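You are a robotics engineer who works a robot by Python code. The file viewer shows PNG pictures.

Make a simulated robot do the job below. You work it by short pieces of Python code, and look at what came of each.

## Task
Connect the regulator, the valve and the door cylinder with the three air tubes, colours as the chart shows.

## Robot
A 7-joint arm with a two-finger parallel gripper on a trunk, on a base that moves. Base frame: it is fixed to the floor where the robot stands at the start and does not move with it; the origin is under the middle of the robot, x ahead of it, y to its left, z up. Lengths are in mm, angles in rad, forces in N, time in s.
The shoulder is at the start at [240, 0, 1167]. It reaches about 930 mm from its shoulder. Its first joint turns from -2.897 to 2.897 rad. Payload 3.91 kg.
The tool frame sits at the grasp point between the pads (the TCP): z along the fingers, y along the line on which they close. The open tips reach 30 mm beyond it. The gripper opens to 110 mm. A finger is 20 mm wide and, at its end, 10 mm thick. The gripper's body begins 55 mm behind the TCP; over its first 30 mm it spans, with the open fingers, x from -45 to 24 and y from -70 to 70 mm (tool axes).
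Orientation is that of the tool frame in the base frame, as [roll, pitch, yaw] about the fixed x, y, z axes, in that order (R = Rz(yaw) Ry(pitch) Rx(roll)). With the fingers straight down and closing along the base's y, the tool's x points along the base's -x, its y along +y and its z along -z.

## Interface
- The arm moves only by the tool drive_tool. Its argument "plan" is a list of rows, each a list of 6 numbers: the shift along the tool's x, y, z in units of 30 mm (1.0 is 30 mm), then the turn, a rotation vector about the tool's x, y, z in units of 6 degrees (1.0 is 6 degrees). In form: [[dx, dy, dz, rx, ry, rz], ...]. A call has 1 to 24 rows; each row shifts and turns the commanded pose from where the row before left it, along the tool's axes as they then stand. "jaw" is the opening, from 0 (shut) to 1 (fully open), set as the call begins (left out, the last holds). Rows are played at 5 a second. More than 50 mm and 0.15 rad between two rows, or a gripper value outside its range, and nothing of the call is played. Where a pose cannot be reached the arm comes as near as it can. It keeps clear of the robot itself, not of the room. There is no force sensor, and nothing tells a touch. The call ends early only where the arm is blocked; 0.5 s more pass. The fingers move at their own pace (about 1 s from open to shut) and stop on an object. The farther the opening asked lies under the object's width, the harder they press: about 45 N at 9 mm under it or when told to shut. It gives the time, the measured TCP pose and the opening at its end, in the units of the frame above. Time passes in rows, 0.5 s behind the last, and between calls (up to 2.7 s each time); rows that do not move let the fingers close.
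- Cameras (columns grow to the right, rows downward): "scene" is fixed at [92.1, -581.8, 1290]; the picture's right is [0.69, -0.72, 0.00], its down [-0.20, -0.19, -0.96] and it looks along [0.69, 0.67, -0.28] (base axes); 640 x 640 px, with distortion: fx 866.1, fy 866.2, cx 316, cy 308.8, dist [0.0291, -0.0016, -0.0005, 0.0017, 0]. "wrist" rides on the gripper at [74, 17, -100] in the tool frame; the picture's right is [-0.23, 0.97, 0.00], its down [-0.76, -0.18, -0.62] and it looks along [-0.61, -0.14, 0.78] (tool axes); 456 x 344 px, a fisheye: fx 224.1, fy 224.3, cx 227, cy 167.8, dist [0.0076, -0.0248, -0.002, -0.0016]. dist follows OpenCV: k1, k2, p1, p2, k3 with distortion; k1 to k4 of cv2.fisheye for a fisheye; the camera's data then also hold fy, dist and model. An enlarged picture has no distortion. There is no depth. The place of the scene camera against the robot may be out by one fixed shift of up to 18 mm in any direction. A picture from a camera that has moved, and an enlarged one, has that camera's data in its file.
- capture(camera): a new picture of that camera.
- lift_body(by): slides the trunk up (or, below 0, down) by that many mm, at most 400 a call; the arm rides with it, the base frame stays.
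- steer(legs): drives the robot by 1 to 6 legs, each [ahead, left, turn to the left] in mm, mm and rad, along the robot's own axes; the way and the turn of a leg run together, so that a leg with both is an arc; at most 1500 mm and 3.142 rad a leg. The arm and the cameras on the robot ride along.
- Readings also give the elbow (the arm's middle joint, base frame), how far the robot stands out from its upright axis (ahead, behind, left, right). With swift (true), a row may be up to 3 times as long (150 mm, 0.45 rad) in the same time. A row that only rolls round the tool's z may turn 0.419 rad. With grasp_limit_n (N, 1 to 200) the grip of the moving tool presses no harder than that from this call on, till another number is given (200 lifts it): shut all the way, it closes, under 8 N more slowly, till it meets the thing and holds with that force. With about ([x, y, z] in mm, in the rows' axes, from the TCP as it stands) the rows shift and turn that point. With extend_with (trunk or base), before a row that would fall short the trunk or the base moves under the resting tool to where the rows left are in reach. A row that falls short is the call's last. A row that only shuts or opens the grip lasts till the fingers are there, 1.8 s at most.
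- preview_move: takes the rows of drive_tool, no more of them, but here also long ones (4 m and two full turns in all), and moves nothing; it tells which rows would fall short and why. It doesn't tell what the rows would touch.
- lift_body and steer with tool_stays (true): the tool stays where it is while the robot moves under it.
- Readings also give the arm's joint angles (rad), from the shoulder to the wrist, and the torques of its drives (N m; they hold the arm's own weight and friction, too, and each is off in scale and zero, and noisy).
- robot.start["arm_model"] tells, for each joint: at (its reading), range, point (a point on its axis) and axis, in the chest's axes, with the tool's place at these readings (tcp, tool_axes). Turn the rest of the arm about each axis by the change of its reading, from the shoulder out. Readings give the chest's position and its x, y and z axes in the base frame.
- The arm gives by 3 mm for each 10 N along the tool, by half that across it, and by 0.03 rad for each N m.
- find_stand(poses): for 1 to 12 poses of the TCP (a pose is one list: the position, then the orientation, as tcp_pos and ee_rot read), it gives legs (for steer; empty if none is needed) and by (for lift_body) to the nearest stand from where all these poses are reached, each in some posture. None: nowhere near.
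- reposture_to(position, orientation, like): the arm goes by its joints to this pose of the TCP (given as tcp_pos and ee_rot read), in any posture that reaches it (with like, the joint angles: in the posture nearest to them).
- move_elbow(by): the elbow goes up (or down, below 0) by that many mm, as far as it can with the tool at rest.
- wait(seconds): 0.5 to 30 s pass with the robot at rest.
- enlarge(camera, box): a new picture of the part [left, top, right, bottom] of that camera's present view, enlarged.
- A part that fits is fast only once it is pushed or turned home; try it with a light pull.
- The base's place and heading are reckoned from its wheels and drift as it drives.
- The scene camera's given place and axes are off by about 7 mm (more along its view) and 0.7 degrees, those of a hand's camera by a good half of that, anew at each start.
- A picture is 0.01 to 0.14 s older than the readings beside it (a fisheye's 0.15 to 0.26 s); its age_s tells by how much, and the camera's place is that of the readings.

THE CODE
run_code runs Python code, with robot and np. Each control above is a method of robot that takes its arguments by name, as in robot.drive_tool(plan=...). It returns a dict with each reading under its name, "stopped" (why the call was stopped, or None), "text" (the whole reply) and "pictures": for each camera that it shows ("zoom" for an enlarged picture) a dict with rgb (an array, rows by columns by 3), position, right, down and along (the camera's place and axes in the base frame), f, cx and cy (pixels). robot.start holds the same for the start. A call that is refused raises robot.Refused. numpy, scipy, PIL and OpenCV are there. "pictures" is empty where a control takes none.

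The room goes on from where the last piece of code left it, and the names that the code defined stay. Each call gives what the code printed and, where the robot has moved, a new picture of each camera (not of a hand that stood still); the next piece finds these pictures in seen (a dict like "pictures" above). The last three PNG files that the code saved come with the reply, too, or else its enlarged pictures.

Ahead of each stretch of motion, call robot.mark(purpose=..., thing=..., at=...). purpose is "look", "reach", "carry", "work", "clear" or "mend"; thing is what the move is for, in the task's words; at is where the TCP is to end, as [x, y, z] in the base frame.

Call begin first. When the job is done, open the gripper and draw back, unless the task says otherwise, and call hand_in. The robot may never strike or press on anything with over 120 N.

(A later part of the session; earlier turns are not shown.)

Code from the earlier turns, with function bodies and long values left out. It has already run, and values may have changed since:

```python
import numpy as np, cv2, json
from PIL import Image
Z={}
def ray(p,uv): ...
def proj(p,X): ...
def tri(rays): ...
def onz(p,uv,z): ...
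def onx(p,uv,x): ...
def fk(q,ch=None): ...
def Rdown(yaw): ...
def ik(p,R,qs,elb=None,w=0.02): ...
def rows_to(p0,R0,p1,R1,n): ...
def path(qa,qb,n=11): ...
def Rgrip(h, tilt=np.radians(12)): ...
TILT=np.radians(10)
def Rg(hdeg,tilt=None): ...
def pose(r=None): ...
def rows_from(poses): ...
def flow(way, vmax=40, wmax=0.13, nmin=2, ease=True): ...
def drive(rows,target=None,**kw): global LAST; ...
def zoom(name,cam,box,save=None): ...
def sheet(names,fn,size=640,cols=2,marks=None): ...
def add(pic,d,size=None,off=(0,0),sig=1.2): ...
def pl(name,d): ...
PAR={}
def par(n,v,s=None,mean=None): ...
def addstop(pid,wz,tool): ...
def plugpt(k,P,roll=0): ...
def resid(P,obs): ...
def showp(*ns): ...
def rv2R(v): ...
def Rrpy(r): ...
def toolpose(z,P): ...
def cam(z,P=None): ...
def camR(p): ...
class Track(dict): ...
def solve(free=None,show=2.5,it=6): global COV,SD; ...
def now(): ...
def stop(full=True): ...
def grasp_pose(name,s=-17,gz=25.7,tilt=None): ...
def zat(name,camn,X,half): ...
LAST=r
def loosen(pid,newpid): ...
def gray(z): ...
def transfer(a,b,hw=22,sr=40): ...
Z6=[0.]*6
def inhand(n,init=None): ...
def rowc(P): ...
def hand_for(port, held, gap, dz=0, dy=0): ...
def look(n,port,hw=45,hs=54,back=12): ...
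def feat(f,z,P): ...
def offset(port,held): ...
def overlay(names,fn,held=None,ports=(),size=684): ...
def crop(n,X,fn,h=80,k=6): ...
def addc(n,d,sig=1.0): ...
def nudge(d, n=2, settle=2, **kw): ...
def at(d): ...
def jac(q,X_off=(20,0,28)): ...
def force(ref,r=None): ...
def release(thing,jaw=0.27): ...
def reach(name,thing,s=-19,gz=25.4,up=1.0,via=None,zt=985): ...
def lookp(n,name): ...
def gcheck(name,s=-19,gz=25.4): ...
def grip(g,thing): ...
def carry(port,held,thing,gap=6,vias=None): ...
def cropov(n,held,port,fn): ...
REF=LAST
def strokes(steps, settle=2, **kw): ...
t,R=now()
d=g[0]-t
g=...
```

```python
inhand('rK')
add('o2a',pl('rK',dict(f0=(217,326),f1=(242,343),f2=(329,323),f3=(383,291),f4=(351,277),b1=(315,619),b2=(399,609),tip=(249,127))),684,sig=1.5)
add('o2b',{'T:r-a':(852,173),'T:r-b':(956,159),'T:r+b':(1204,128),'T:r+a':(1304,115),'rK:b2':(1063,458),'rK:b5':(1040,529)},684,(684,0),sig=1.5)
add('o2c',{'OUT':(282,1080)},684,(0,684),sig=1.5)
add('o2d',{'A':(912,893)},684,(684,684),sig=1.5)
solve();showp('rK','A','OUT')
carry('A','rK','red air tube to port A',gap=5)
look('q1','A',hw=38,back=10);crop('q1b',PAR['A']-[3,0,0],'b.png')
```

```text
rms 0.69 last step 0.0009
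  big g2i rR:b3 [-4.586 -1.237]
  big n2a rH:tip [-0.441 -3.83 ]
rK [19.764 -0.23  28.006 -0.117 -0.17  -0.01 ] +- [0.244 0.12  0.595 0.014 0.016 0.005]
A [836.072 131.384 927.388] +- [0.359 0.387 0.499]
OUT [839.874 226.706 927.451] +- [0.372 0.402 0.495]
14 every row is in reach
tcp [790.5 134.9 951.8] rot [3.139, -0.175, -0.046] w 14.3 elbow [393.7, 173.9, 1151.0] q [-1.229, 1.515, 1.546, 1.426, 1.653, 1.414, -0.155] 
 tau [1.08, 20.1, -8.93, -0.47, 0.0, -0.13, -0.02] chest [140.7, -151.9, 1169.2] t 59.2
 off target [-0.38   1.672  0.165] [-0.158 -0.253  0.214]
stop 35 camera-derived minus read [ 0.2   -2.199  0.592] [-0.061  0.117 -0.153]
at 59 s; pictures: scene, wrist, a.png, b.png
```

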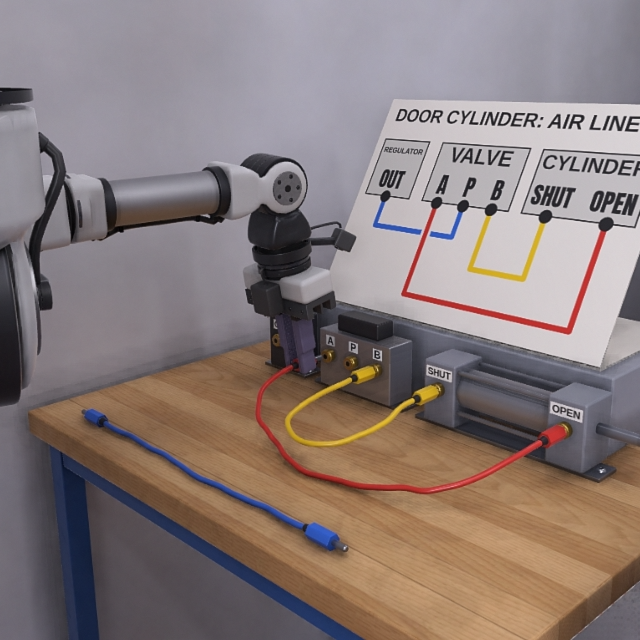

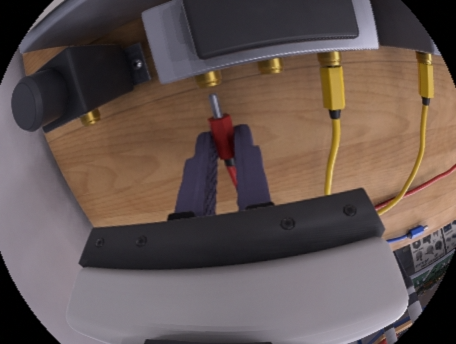

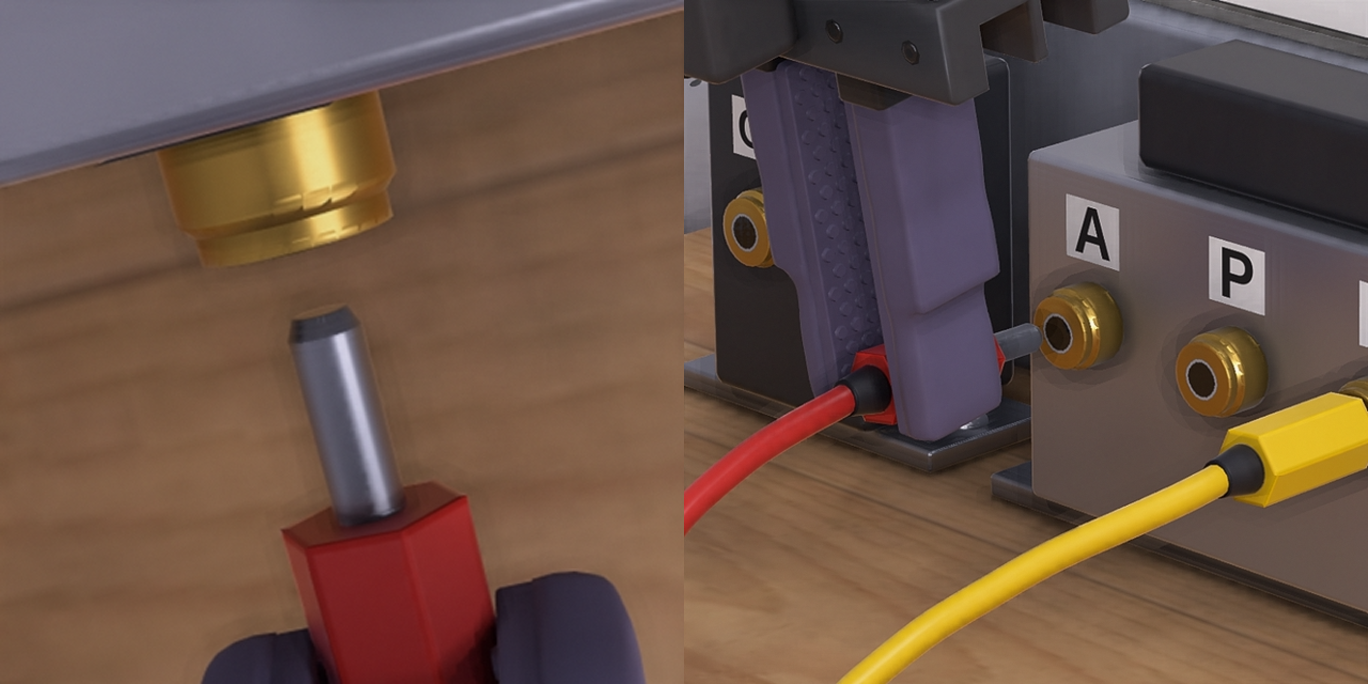

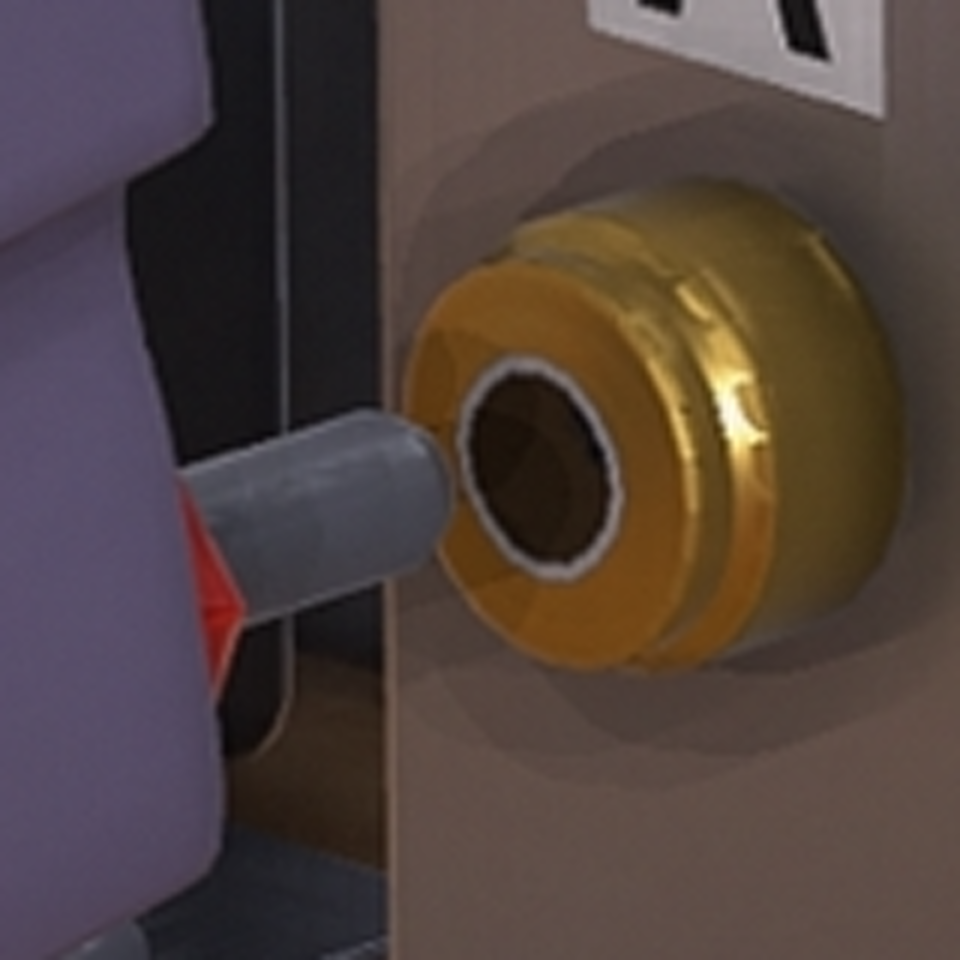

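```python
inhand('rK2',PAR['rK'].copy())
addc('q1b',{'rK2:tip':(411,482),'A':(541,467)})
add('q1b',{'T:r+a':(910,52),'T:r+b':(835,31),'P':(1201,376)},684,(684,0))
add('q1a',{'A':(298,242),'rK2:tip':(320,312),'rK2:f0':(281,529),'rK2:f1':(307,549),'rK2:f2':(403,531),'rK2:f3':(466,495),'rK2:f4':(434,481)},684,sig=1.5)
solve();showp('rK','rK2','A','st35')
o=offset('A','rK2')
zat('q1c','wrist',PAR['B']+[-8,0,0],30);zat('q1d','wrist',PAR['SHUT']+[-8,0,0],28);sheet(['q1c','q1d'],'a.png',size=684)
```

```text
rms 0.7 last step 0.0005
  big g2i rR:b3 [-4.582 -1.231]
  big n2a rH:tip [-0.424 -3.781]
rK [19.779 -0.227 27.991 -0.118 -0.17  -0.01 ] +- [0.243 0.119 0.594 0.014 0.016 0.005]
rK2 [19.596 -0.275 28.137 -0.136 -0.178 -0.017] +- [0.181 0.118 0.551 0.016 0.016 0.009]
A [835.976 131.855 927.385] +- [0.302 0.305 0.475]
st35 [-0.257 -0.166  0.224 -0.001 -0.001 -0.001] +- [0.292 0.299 0.268 0.002 0.002 0.002]
tip - mouth (along,left,up) [-5.485  0.02   0.575]  axis yaw,pitch-up deg [ 0.455 -0.206]
at 59 s; pictures: a.png
```

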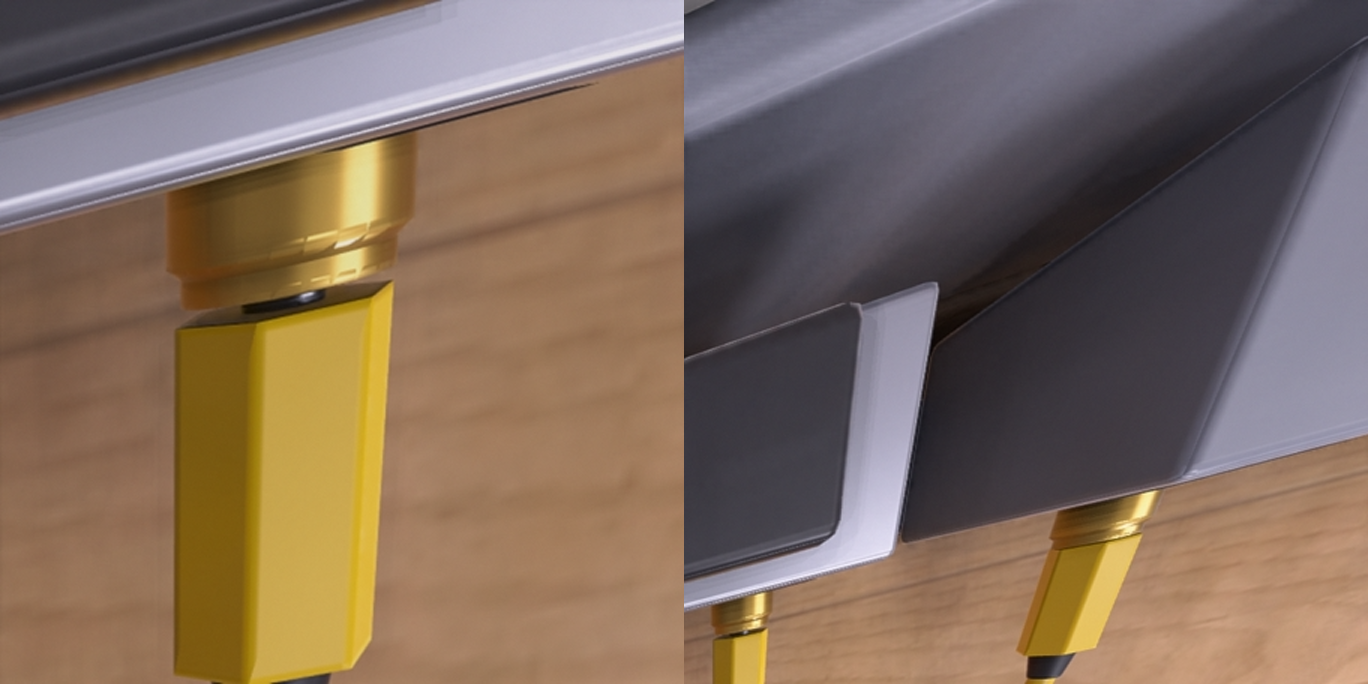

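```python
d=[4.8,-0.1,-0.55]
robot.mark(purpose='work',thing='push the red air tube into port A',at=at(d))
nudge(d,n=1)
look('q2','A',hw=38,back=8);crop('q2b',PAR['A'],'b.png')
```

```text
tcp [794.6 133.  951.9] rot [3.139, -0.175, -0.046] w 14.3 elbow [400.9, 172.0, 1151.0] q [-1.215, 1.515, 1.546, 1.41, 1.653, 1.414, -0.154] 
 tau [0.36, 20.12, -8.74, -0.14, 0.07, -0.27, -0.04] chest [140.6, -152.0, 1169.2] t 59.9
 off target [-0.535 -0.339  0.13 ] [ 0.083 -0.02   0.158]
stop 36 camera-derived minus read [-1.246 -0.942  0.29 ] [-0.092  0.126 -0.066]
at 60 s; pictures: scene, wrist, a.png, b.png
```

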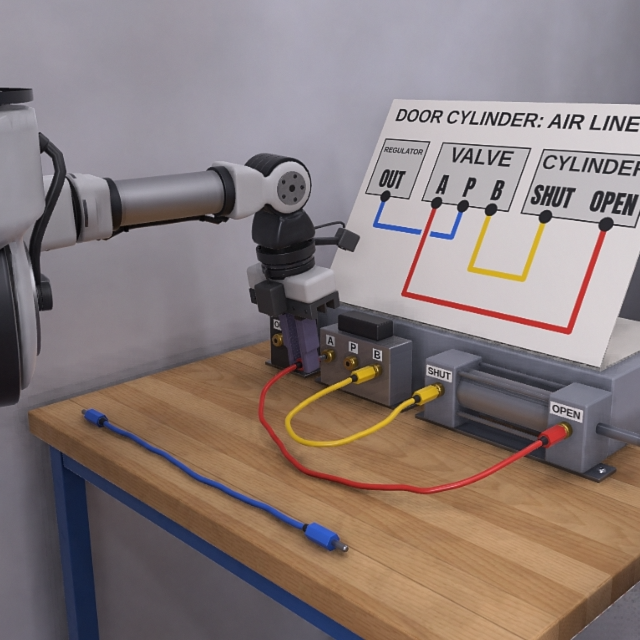

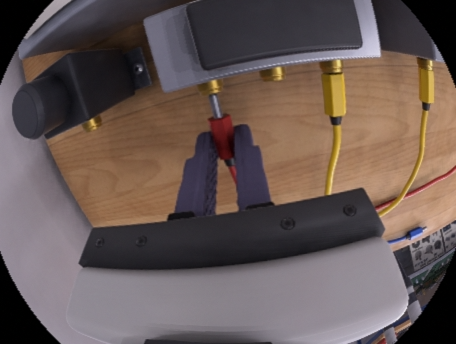

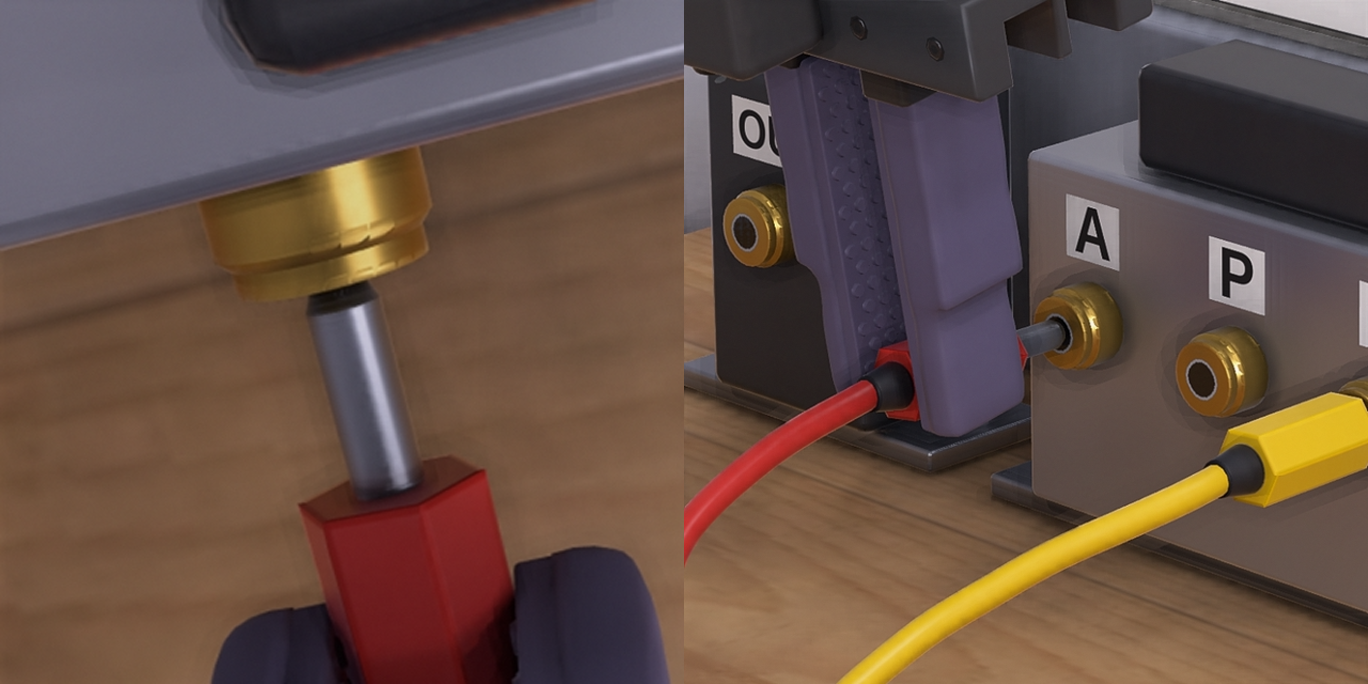

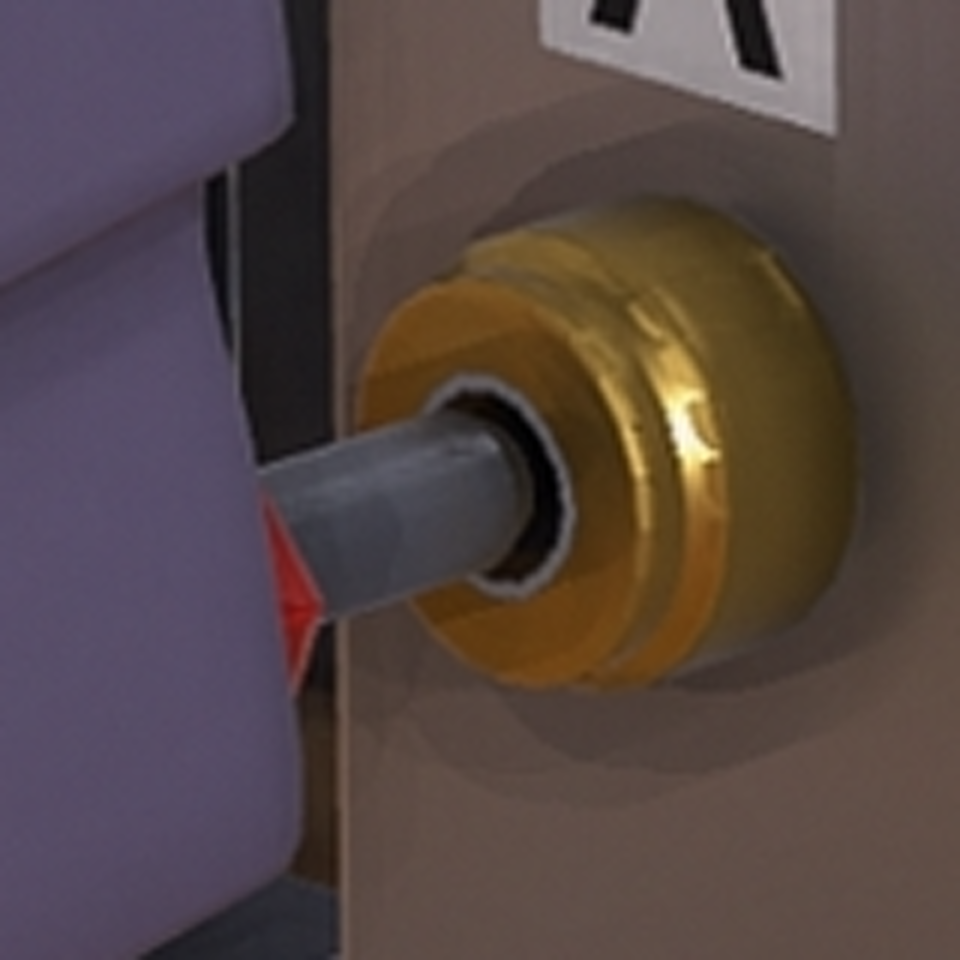

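```python
REF=LAST
robot.mark(purpose='work',thing='push the red air tube home in port A',at=at([16.5,0,0]))
nudge([24,0.1,0],n=7);Fp=force(REF);print('F',Fp)
look('q3','A',hw=38,back=8)
```

```text
tcp [812.7 133.  952.8] rot [3.135, -0.152, -0.044] w 14.2 elbow [423.9, 160.0, 1148.8] q [-1.143, 1.52, 1.548, 1.306, 1.637, 1.429, -0.12] 
 tau [7.37, 23.07, -12.21, -1.8, 1.29, -4.66, 0.03] chest [138.3, -151.8, 1169.8] t 61.7
 off target [-5.261  1.348  0.755] [-0.12   1.264  0.11 ]
stop 37 camera-derived minus read [-0.84  -1.009 -0.379] [ 0.056 -0.037 -0.008]
F [20.653  2.718 -1.197]
at 62 s; pictures: scene, wrist, a.png
```

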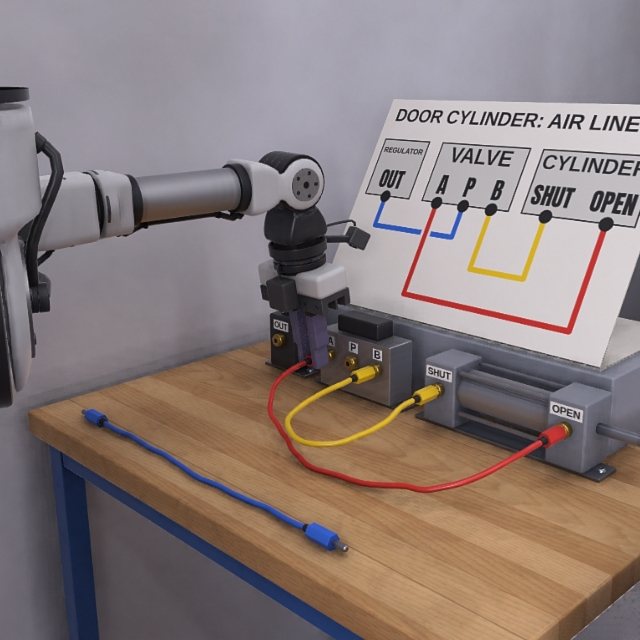

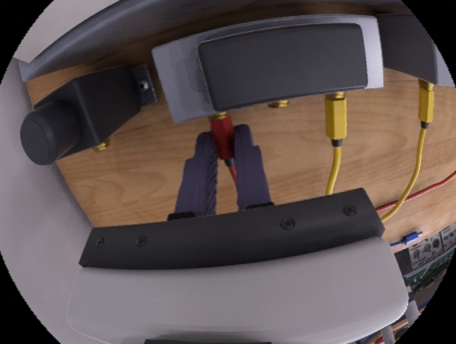

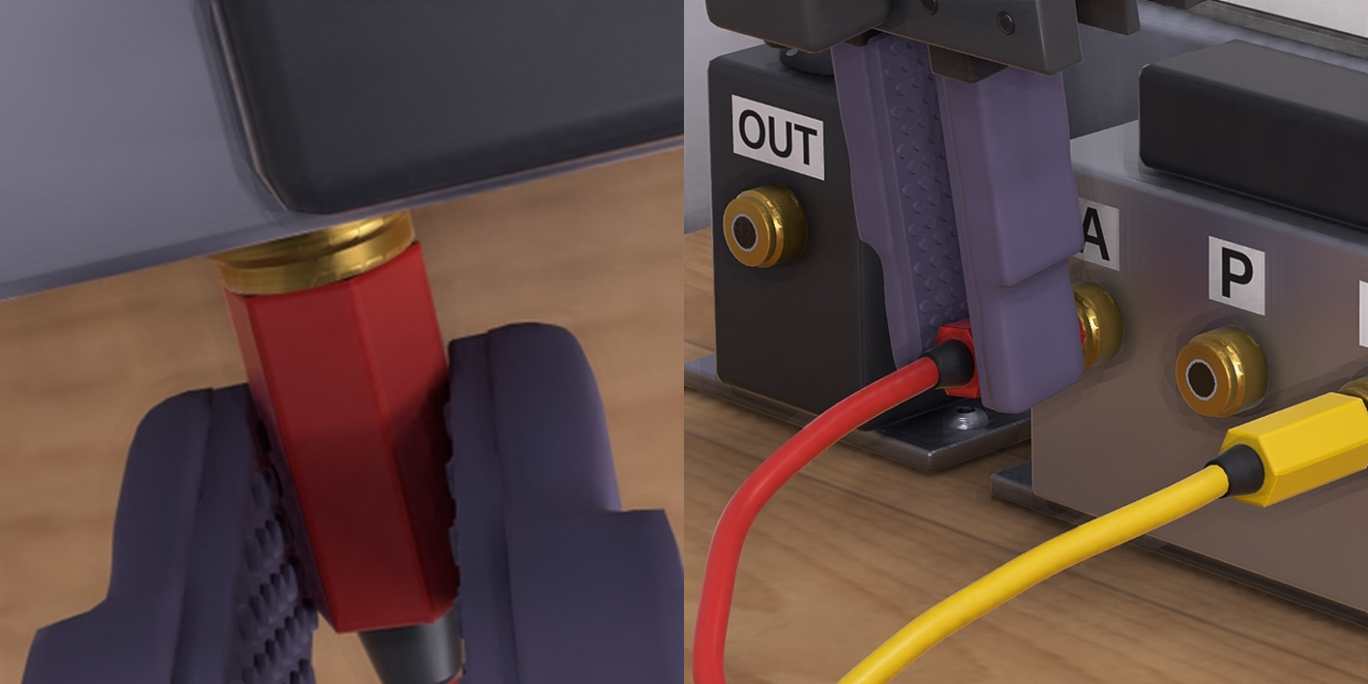

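```python
robot.mark(purpose='work',thing='light pull on the red air tube at port A',at=at([-1,0,0]))
nudge([-9.3,0,0],n=2);print('F',force(REF))
look('q4','A',hw=38,back=8)
zat('q4c','scene',PAR['B']+[-20,0,0],54);sheet(['q4c'],'b.png',size=960,cols=1)
```

```text
tcp [812.5 133.5 951.4] rot [3.141, -0.174, -0.043] w 14.2 elbow [415.2, 166.6, 1149.8] q [-1.166, 1.518, 1.548, 1.342, 1.651, 1.408, -0.138] 
 tau [1.86, 19.05, -8.16, 1.03, -0.59, -0.28, 0.09] chest [139.7, -150.7, 1169.9] t 62.6
 off target [ 9.512  0.626 -1.211] [ 0.256 -1.256  0.117]
stop 38 camera-derived minus read [-0.963 -2.058 -0.037] [-0.198 -0.063 -0.013]
F [-0.082 -2.847 -1.256]
at 63 s; pictures: scene, wrist, a.png, b.png
```

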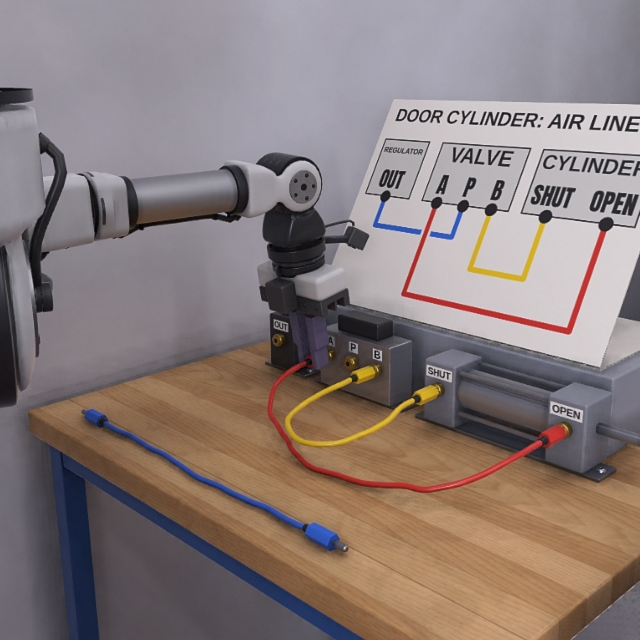

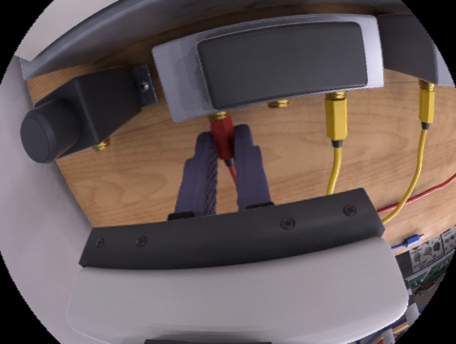

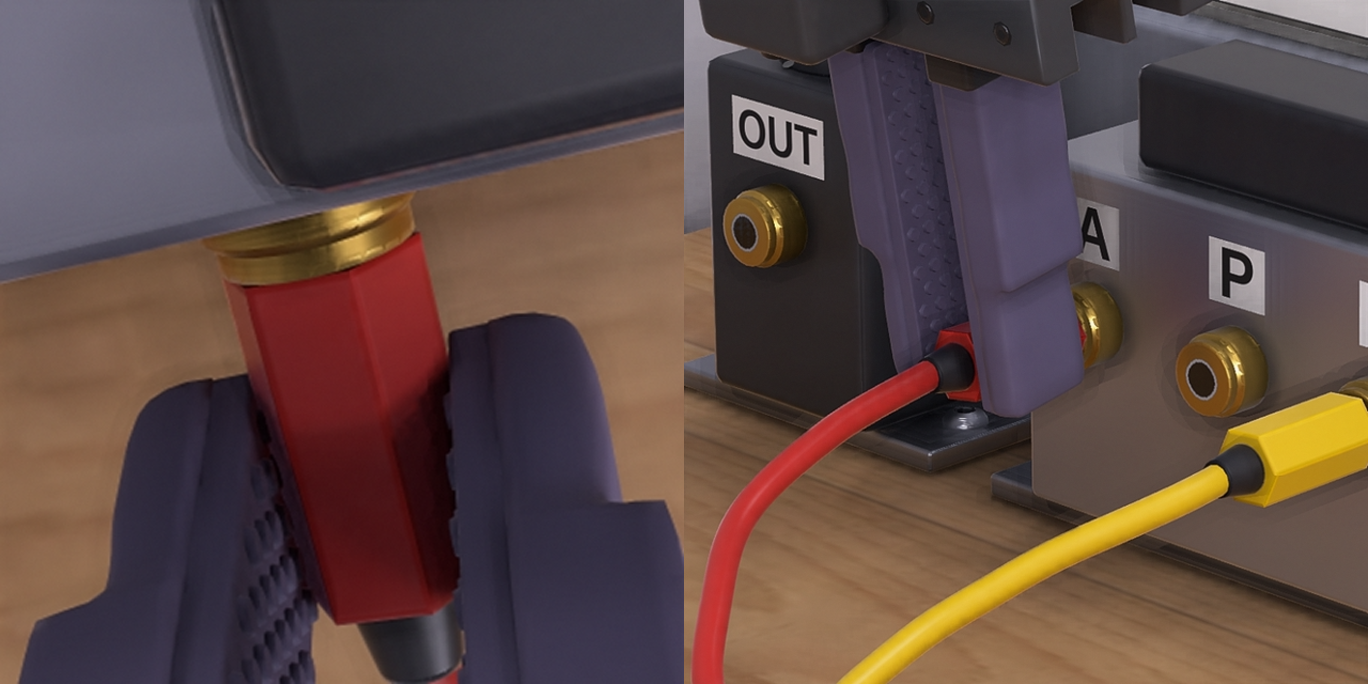

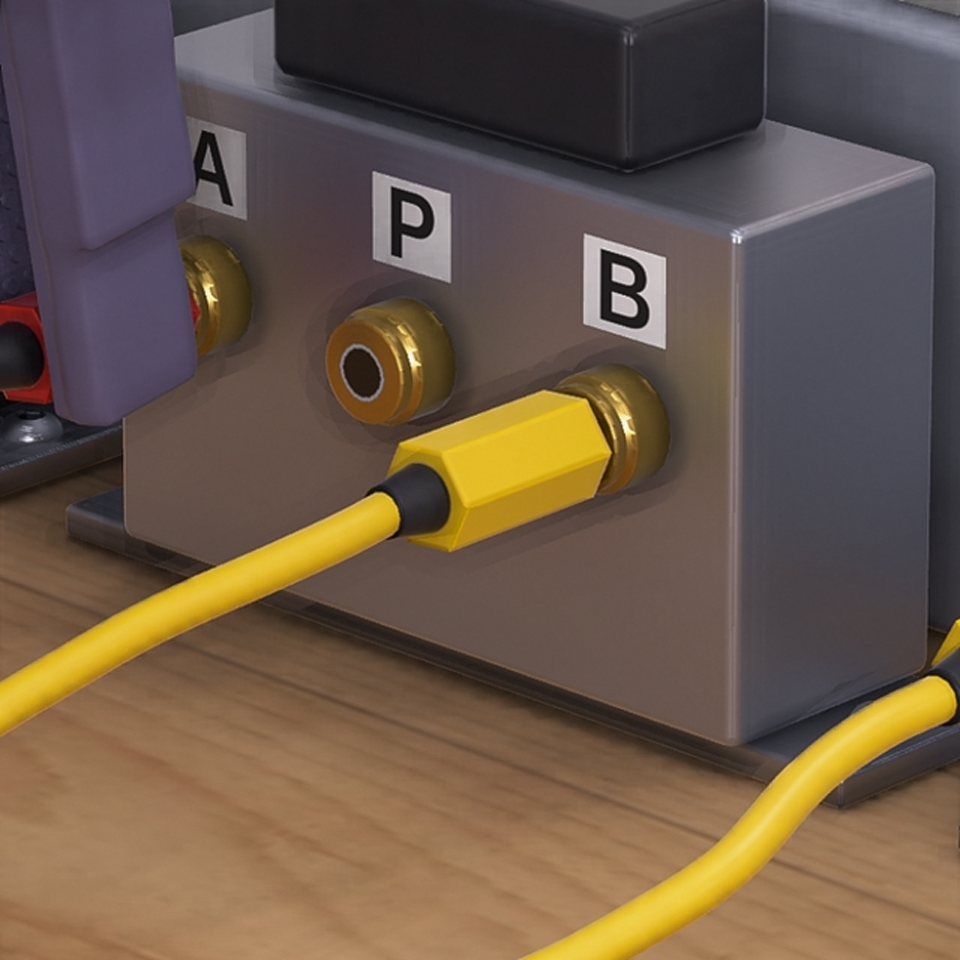

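```python
nudge([-2.2,0,0],n=1);print('F',force(REF))
look('q5','A',hw=38,back=8)
```

```text
tcp [812.3 133.6 951.1] rot [3.14, -0.181, -0.044] w 14.2 elbow [413.5, 163.4, 1152.2] q [-1.171, 1.517, 1.546, 1.349, 1.653, 1.403, -0.14] 
 tau [-0.14, 18.9, -6.92, 0.46, -0.75, 0.99, 0.1] chest [139.9, -150.8, 1169.9] t 63.3
 off target [ 2.48   1.039 -0.282] [ 0.025 -0.367 -0.061]
stop 39 camera-derived minus read [-1.487 -2.398  0.81 ] [-0.049  0.043  0.039]
F [-5.743 -2.331 -1.23 ]
at 63 s; pictures: scene, wrist, a.png
```

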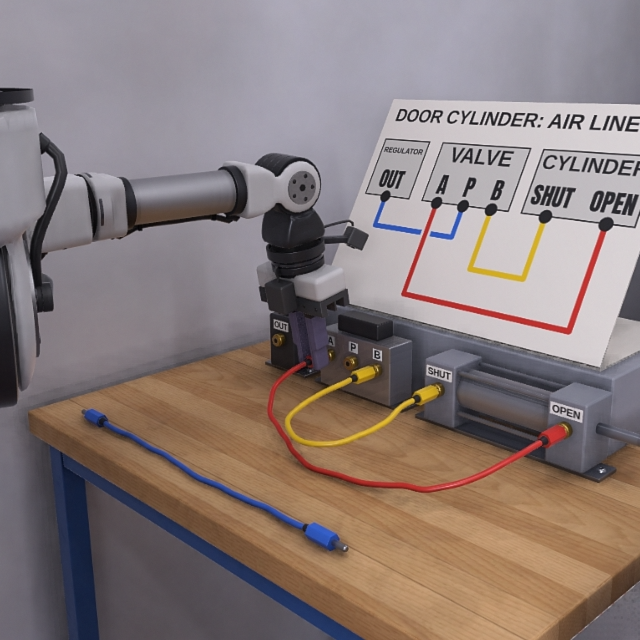

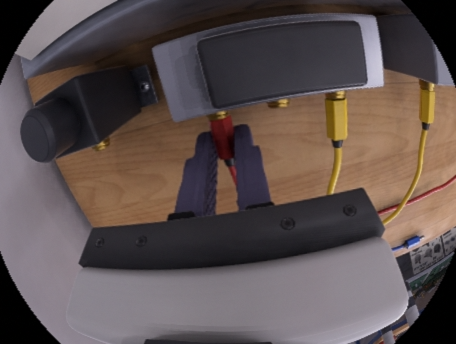

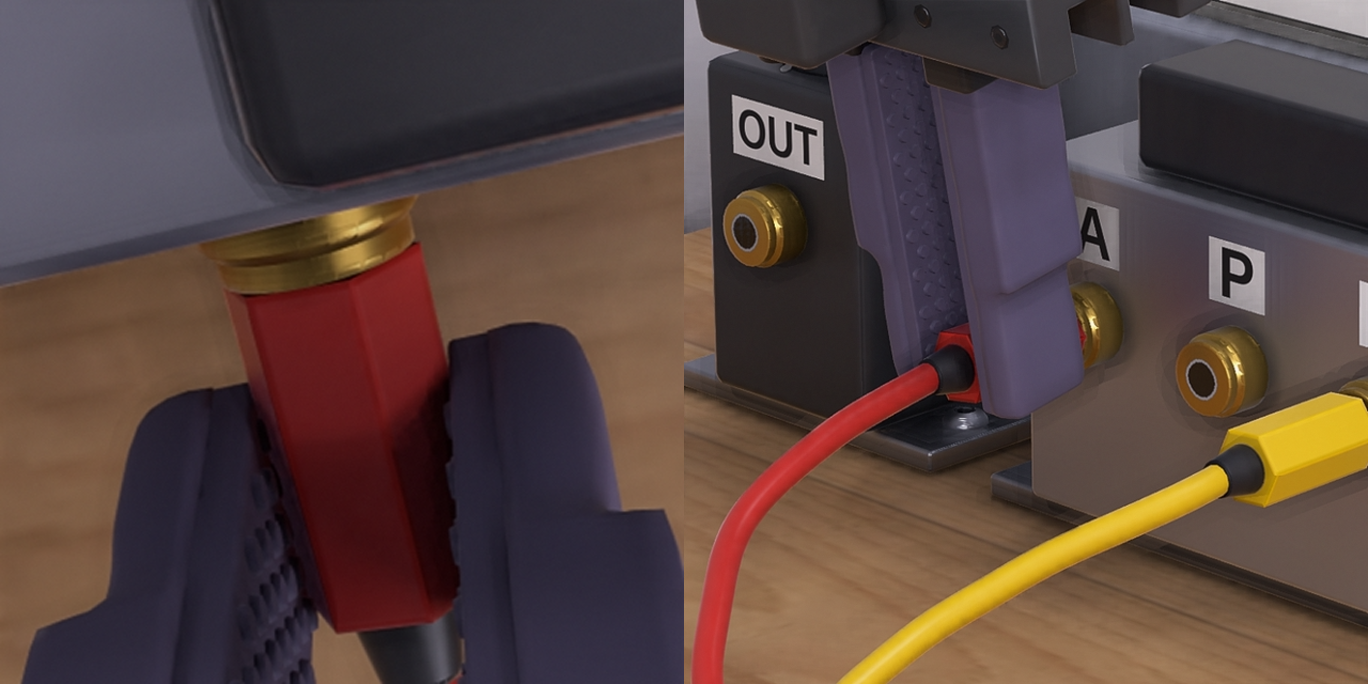

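```python
t,R=release('red air tube at port A')
PAR['tmpH']=np.array([18.5,0,27.2,0,-TILT,0]);g=hand_for('B','tmpH',-14.6);del PAR['tmpH']
rows=flow([(t,R),(t+[-2,0,20],R),((t+g[0])/2+[-3,0,28],g[1]),(g[0]+[-1,0,20],g[1]),g],vmax=22)+[Z6]*2;print(len(rows),g[0])
robot.mark(purpose='mend',thing='yellow air tube at port B, 1 mm out after the test pull',at=[float(x) for x in g[0]])
drive(rows,g);stop()
look('r1','B',hw=45,back=12)
```

```text
tcp [807.4 132.1 951.7] rot [3.14, -0.169, -0.043] w 30.1 elbow [413.0, 164.5, 1152.1] q [-1.173, 1.517, 1.55, 1.353, 1.649, 1.412, -0.143] 
 tau [1.22, 21.35, -8.2, -0.85, -0.1, -0.11, 0.08] chest [139.6, -150.9, 1169.9] t 64.2
stop 40 camera-derived minus read [ 0.015 -1.141 -2.375] [-0.01  -0.024 -0.043]
10 [808.541  52.609 950.844]
tcp [807.9  53.9 951.7] rot [3.139, -0.173, -0.042] w 30.1 elbow [425.1, 159.8, 1150.7] q [-1.131, 1.524, 1.553, 1.51, 1.676, 1.421, -0.344] 
 tau [0.77, 19.14, -8.39, -0.17, 0.12, -0.26, -0.06] chest [140.0, -151.5, 1168.2] t 66.2
 off target [-0.641  1.291  0.856] [-0.143  0.094 -0.099]
stop 41 camera-derived minus read [ 0.637 -0.499  0.739] [ 0.002 -0.076 -0.035]
at 66 s; pictures: scene, wrist, a.png
```

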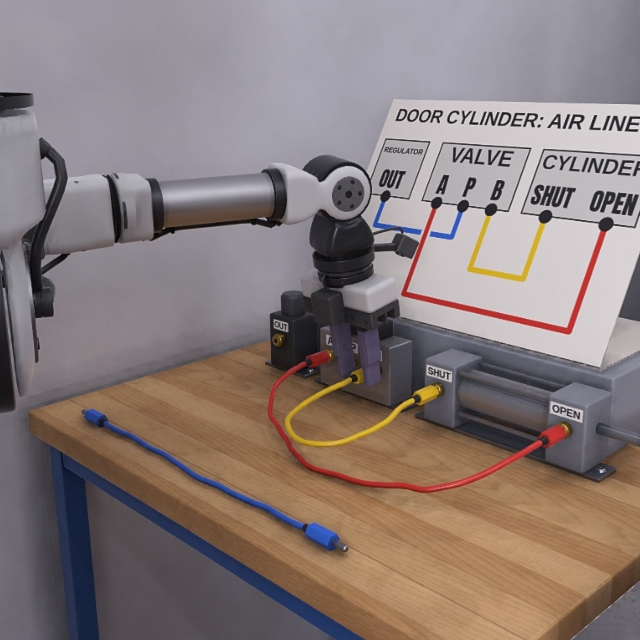

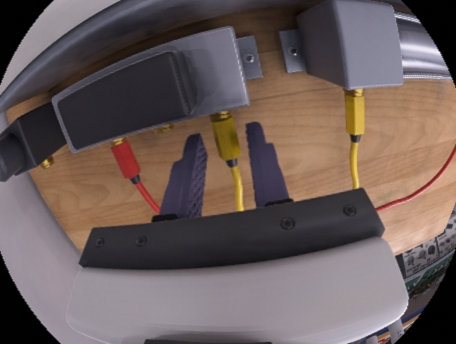

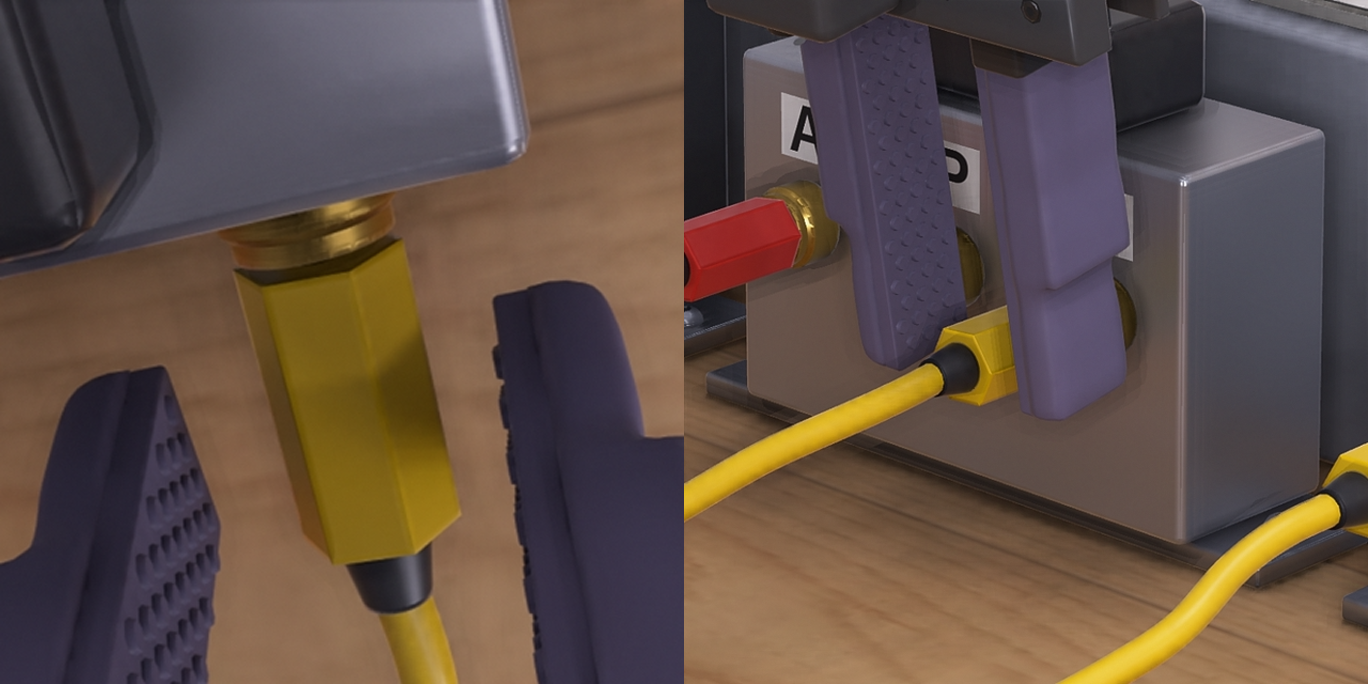

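```python
REF=LAST
robot.mark(purpose='mend',thing='press the yellow air tube home in port B',at=at([1.3,0,0]))
drive([Z6],jaw=0.0);stop()
nudge([9.5,-0.7,0],n=3);print('F',force(REF))
look('r2','B',hw=38,back=8)
zoom('br','scene',[270,485,378,593]);overlay(['br'],'b.png','bR',size=960)
```

```text
tcp [808.7  52.4 951.6] rot [3.139, -0.171, -0.044] w 14.4 elbow [425.1, 159.8, 1150.7] q [-1.131, 1.524, 1.553, 1.51, 1.676, 1.421, -0.342] 
 tau [-0.35, 19.94, -8.98, -1.78, 0.45, -0.17, 0.01] chest [140.0, -151.6, 1168.2] t 67.0
stop 42 camera-derived minus read [-0.074 -0.521  1.041] [-0.093 -0.157 -0.081]
tcp [810.5  53.6 953.3] rot [3.134, -0.148, -0.044] w 14.4 elbow [434.6, 154.3, 1151.3] q [-1.107, 1.525, 1.555, 1.471, 1.658, 1.442, -0.328] 
 tau [5.1, 23.62, -13.41, -4.44, 2.93, -4.88, 0.0] chest [137.6, -151.2, 1168.0] t 68.1
 off target [-7.627  2.547  1.179] [-0.177  1.408 -0.006]
stop 43 camera-derived minus read [-0.62  -2.059 -0.554] [ 0.058 -0.029  0.064]
F [23.505  5.067  0.891]
at 68 s; pictures: scene, wrist, a.png, b.png
```

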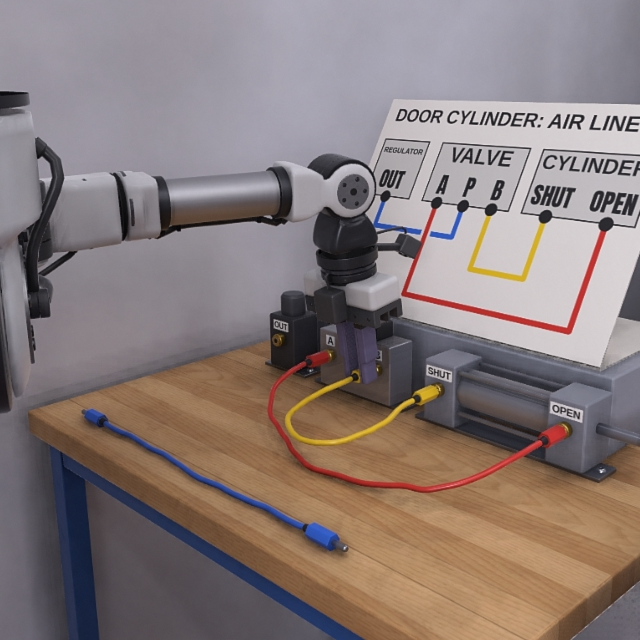

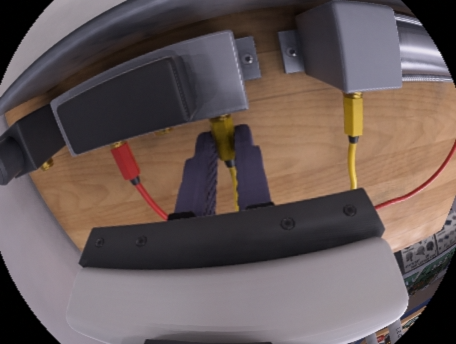

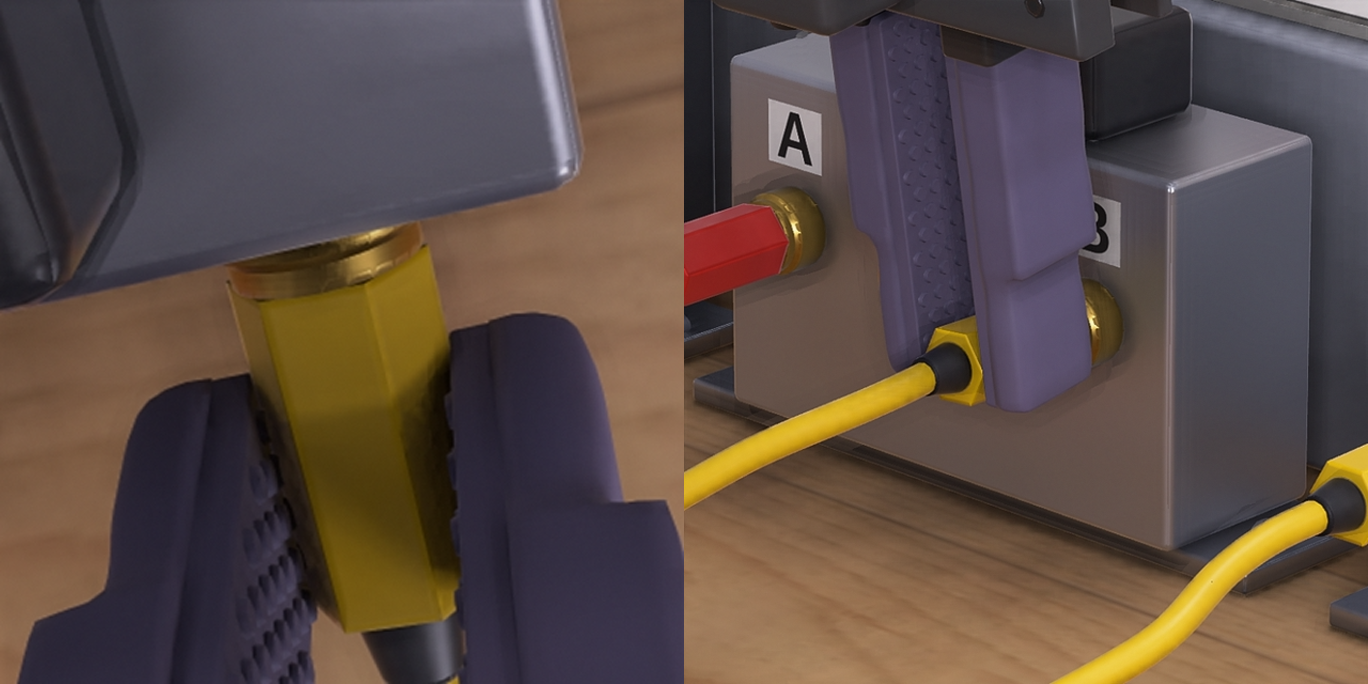

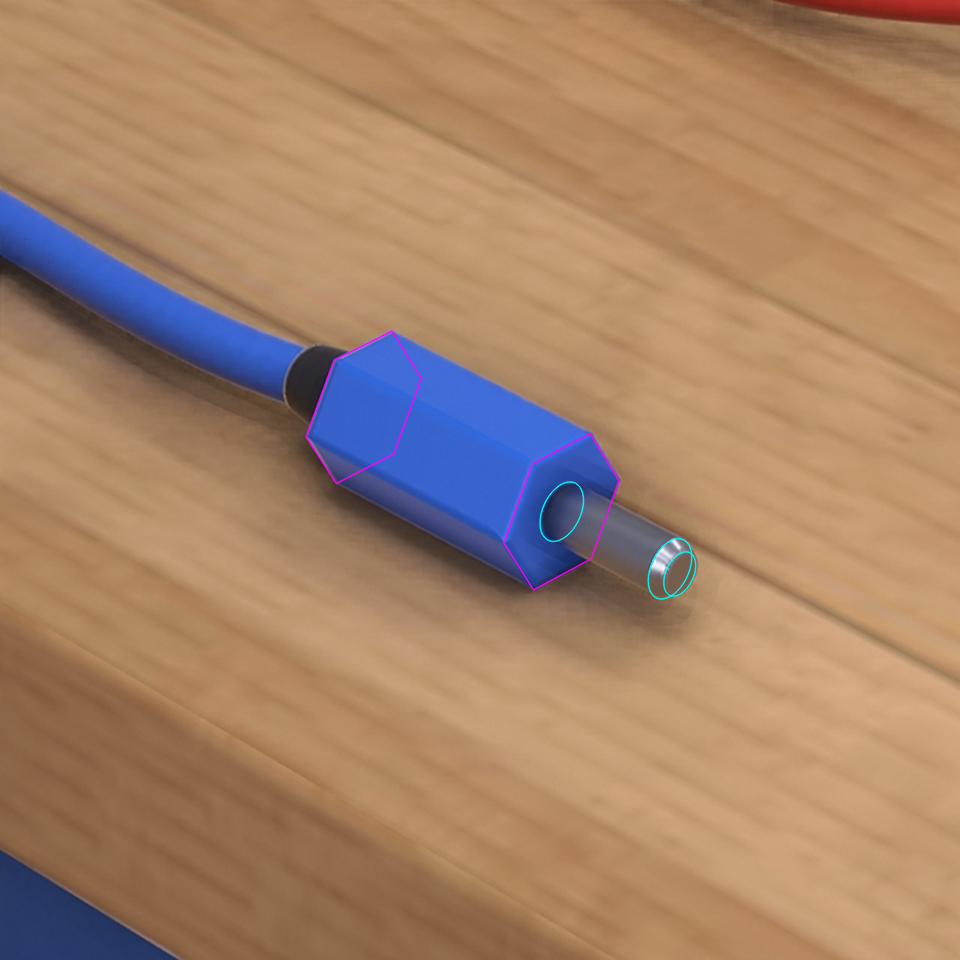

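```python
c=cam('w1');print('wall foot (start view)',[onz(c,uv,0).round() for uv in [(245,0),(207,212)]],'skirting top',[onz(c,uv,100).round() for uv in [(262,0),(222,205)]])
Image.fromarray(Z['W12']['rgb'][:200,:200]).resize((1000,1000),Image.LANCZOS).save('a.png')
# camera housing: outline in the scene picture at two stops, on the plane through the camera
for pid,uvs in [(37,[(370,235),(364,251),(356,228)]),(22,[(627,362),(615,384),(613,349)])]:
    t,R=toolpose({'pid':pid},PAR)
    for uv in uvs:
        o,d=ray(cam('S0'),uv);n=R[:,1];s=((t+n*32)-o)@n/(d@n);s2=((t+n*5)-o)@n/(d@n)
        print(pid,(R.T@(o+s*d-t)).round(),(R.T@(o+s2*d-t)).round())
g=grasp_pose('bL',s=-19,gz=25.4);print(g[0],g[0]+g[1]@[105,19,-112])
S=seen['scene'];c=cam('S0');print('red loop',[onz(c,uv,883).round() for uv in [(290,452),(305,466),(340,477),(385,486),(430,491),(470,481)]])
print('bench front edge',[onz(c,uv,879.6).round() for uv in [(28,410),(200,522),(395,640)]])
```

```text
wall foot (start view) [array([-55., 401.,   0.]), array([551., 362.,   0.])] skirting top [array([ -3., 407., 100.]), array([531., 388., 100.])]
37 [  92.   32. -116.] [ 119.    5. -104.]
37 [ 78.  32. -99.] [105.   5. -87.]
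37 [  69.   32. -131.] [  96.    5. -120.]
22 [ 109.   32. -122.] [  94.    5. -114.]
22 [  97.   32. -102.] [ 81.   5. -94.]
22 [  98.   32. -132.] [  82.    5. -125.]
[580.53 254.2  911.52] [ 602.519  337.423 1040.051]
red loop [array([674.,  32., 883.]), array([661.,  -3., 883.]), array([667., -47., 883.]), array([683., -93., 883.]), array([ 704., -132.,  883.]), array([ 748., -148.,  883.])]
bench front edge [array([547., 363., 880.]), array([518.,  -7., 880.]), array([ 508., -246.,  880.])]
at 68 s; pictures: a.png
```

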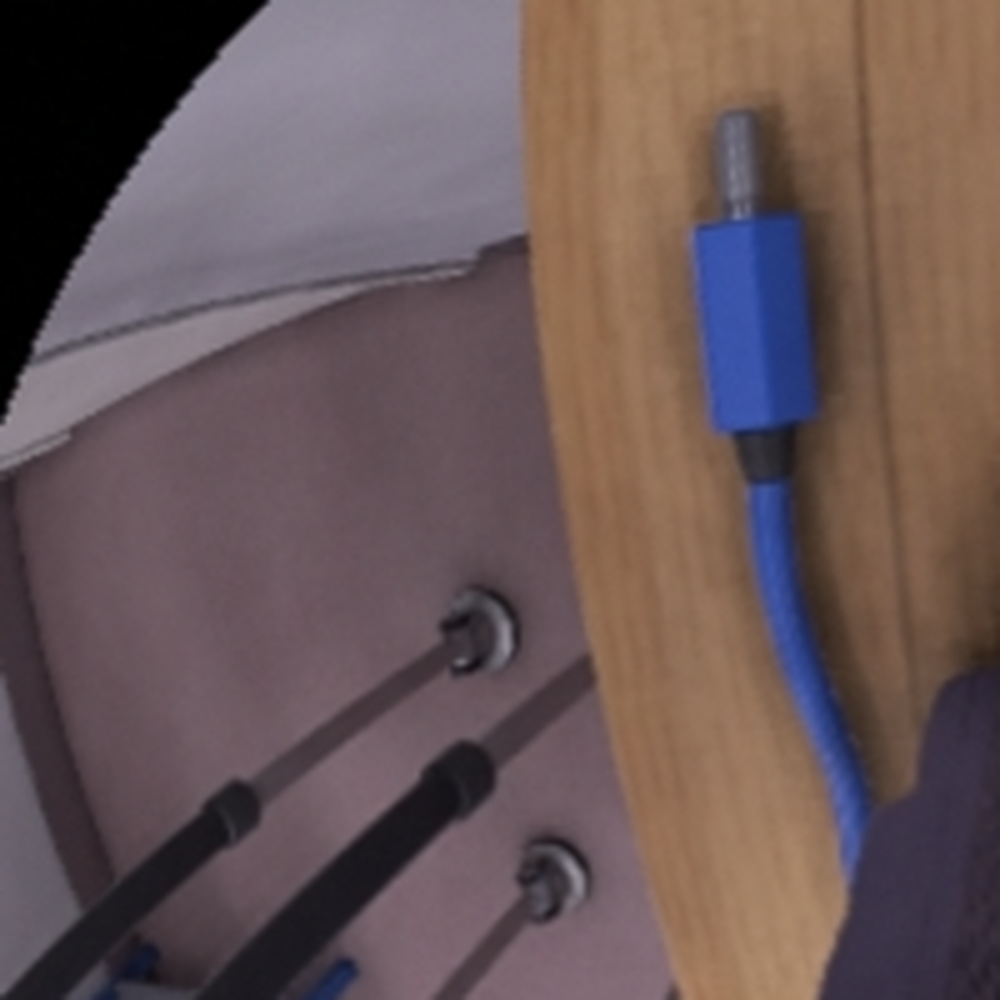

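```python
robot.mark(purpose='clear',thing='yellow air tube at port B',at=at([-1,0,0]))
nudge([-8.3,0,0],n=2,settle=0);print('F',force(REF))
release('yellow air tube at port B')
reach('bL','blue air tube, left plug',up=0.3,zt=985)
lookp('u1','bL')
```

```text
tcp [810.   53.4 952.8] rot [-3.141, -0.167, -0.044] w 14.4 elbow [431.4, 156.3, 1153.2] q [-1.122, 1.525, 1.555, 1.499, 1.672, 1.426, -0.342] 
 tau [1.63, 18.6, -8.68, -1.33, 0.56, -1.25, -0.05] chest [139.8, -153.0, 1168.7] t 68.8
 off target [ 8.103  0.492 -0.223] [ 0.386 -1.093  0.041]
stop 44 camera-derived minus read [-0.166 -0.956  0.345] [-0.184  0.007  0.021]
F [ 5.534  0.794 -2.411]
tcp [811.8  52.3 951.2] rot [3.135, -0.176, -0.041] w 29.2 elbow [428.0, 159.5, 1151.8] q [-1.126, 1.522, 1.553, 1.501, 1.674, 1.417, -0.34] 
 tau [0.37, 19.1, -8.67, -0.02, 0.11, -0.27, -0.03] chest [140.0, -153.0, 1168.6] t 69.6
stop 45 camera-derived minus read [-1.355 -0.414 -0.533] [ 0.013 -0.018 -0.07 ]
18 every row is in reach
tcp [580.  256.2 914.8] rot [-3.142, -0.178, 1.538] w 29.2 elbow [219.6, 205.9, 1139.5] q [-1.733, 1.508, 1.648, 1.791, 1.827, 1.515, -1.613] 
 tau [1.11, 17.08, -8.9, 0.11, 0.29, -0.06, 0.02] chest [140.0, -151.0, 1166.9] t 73.3
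 off target [-0.53  2.    2.98] [ 0.198 -0.03   0.165]
stop 46 camera-derived minus read [-0.705 -1.363 -1.143] [-0.017 -0.091 -0.027]
at 73 s; pictures: scene, wrist, a.png
```

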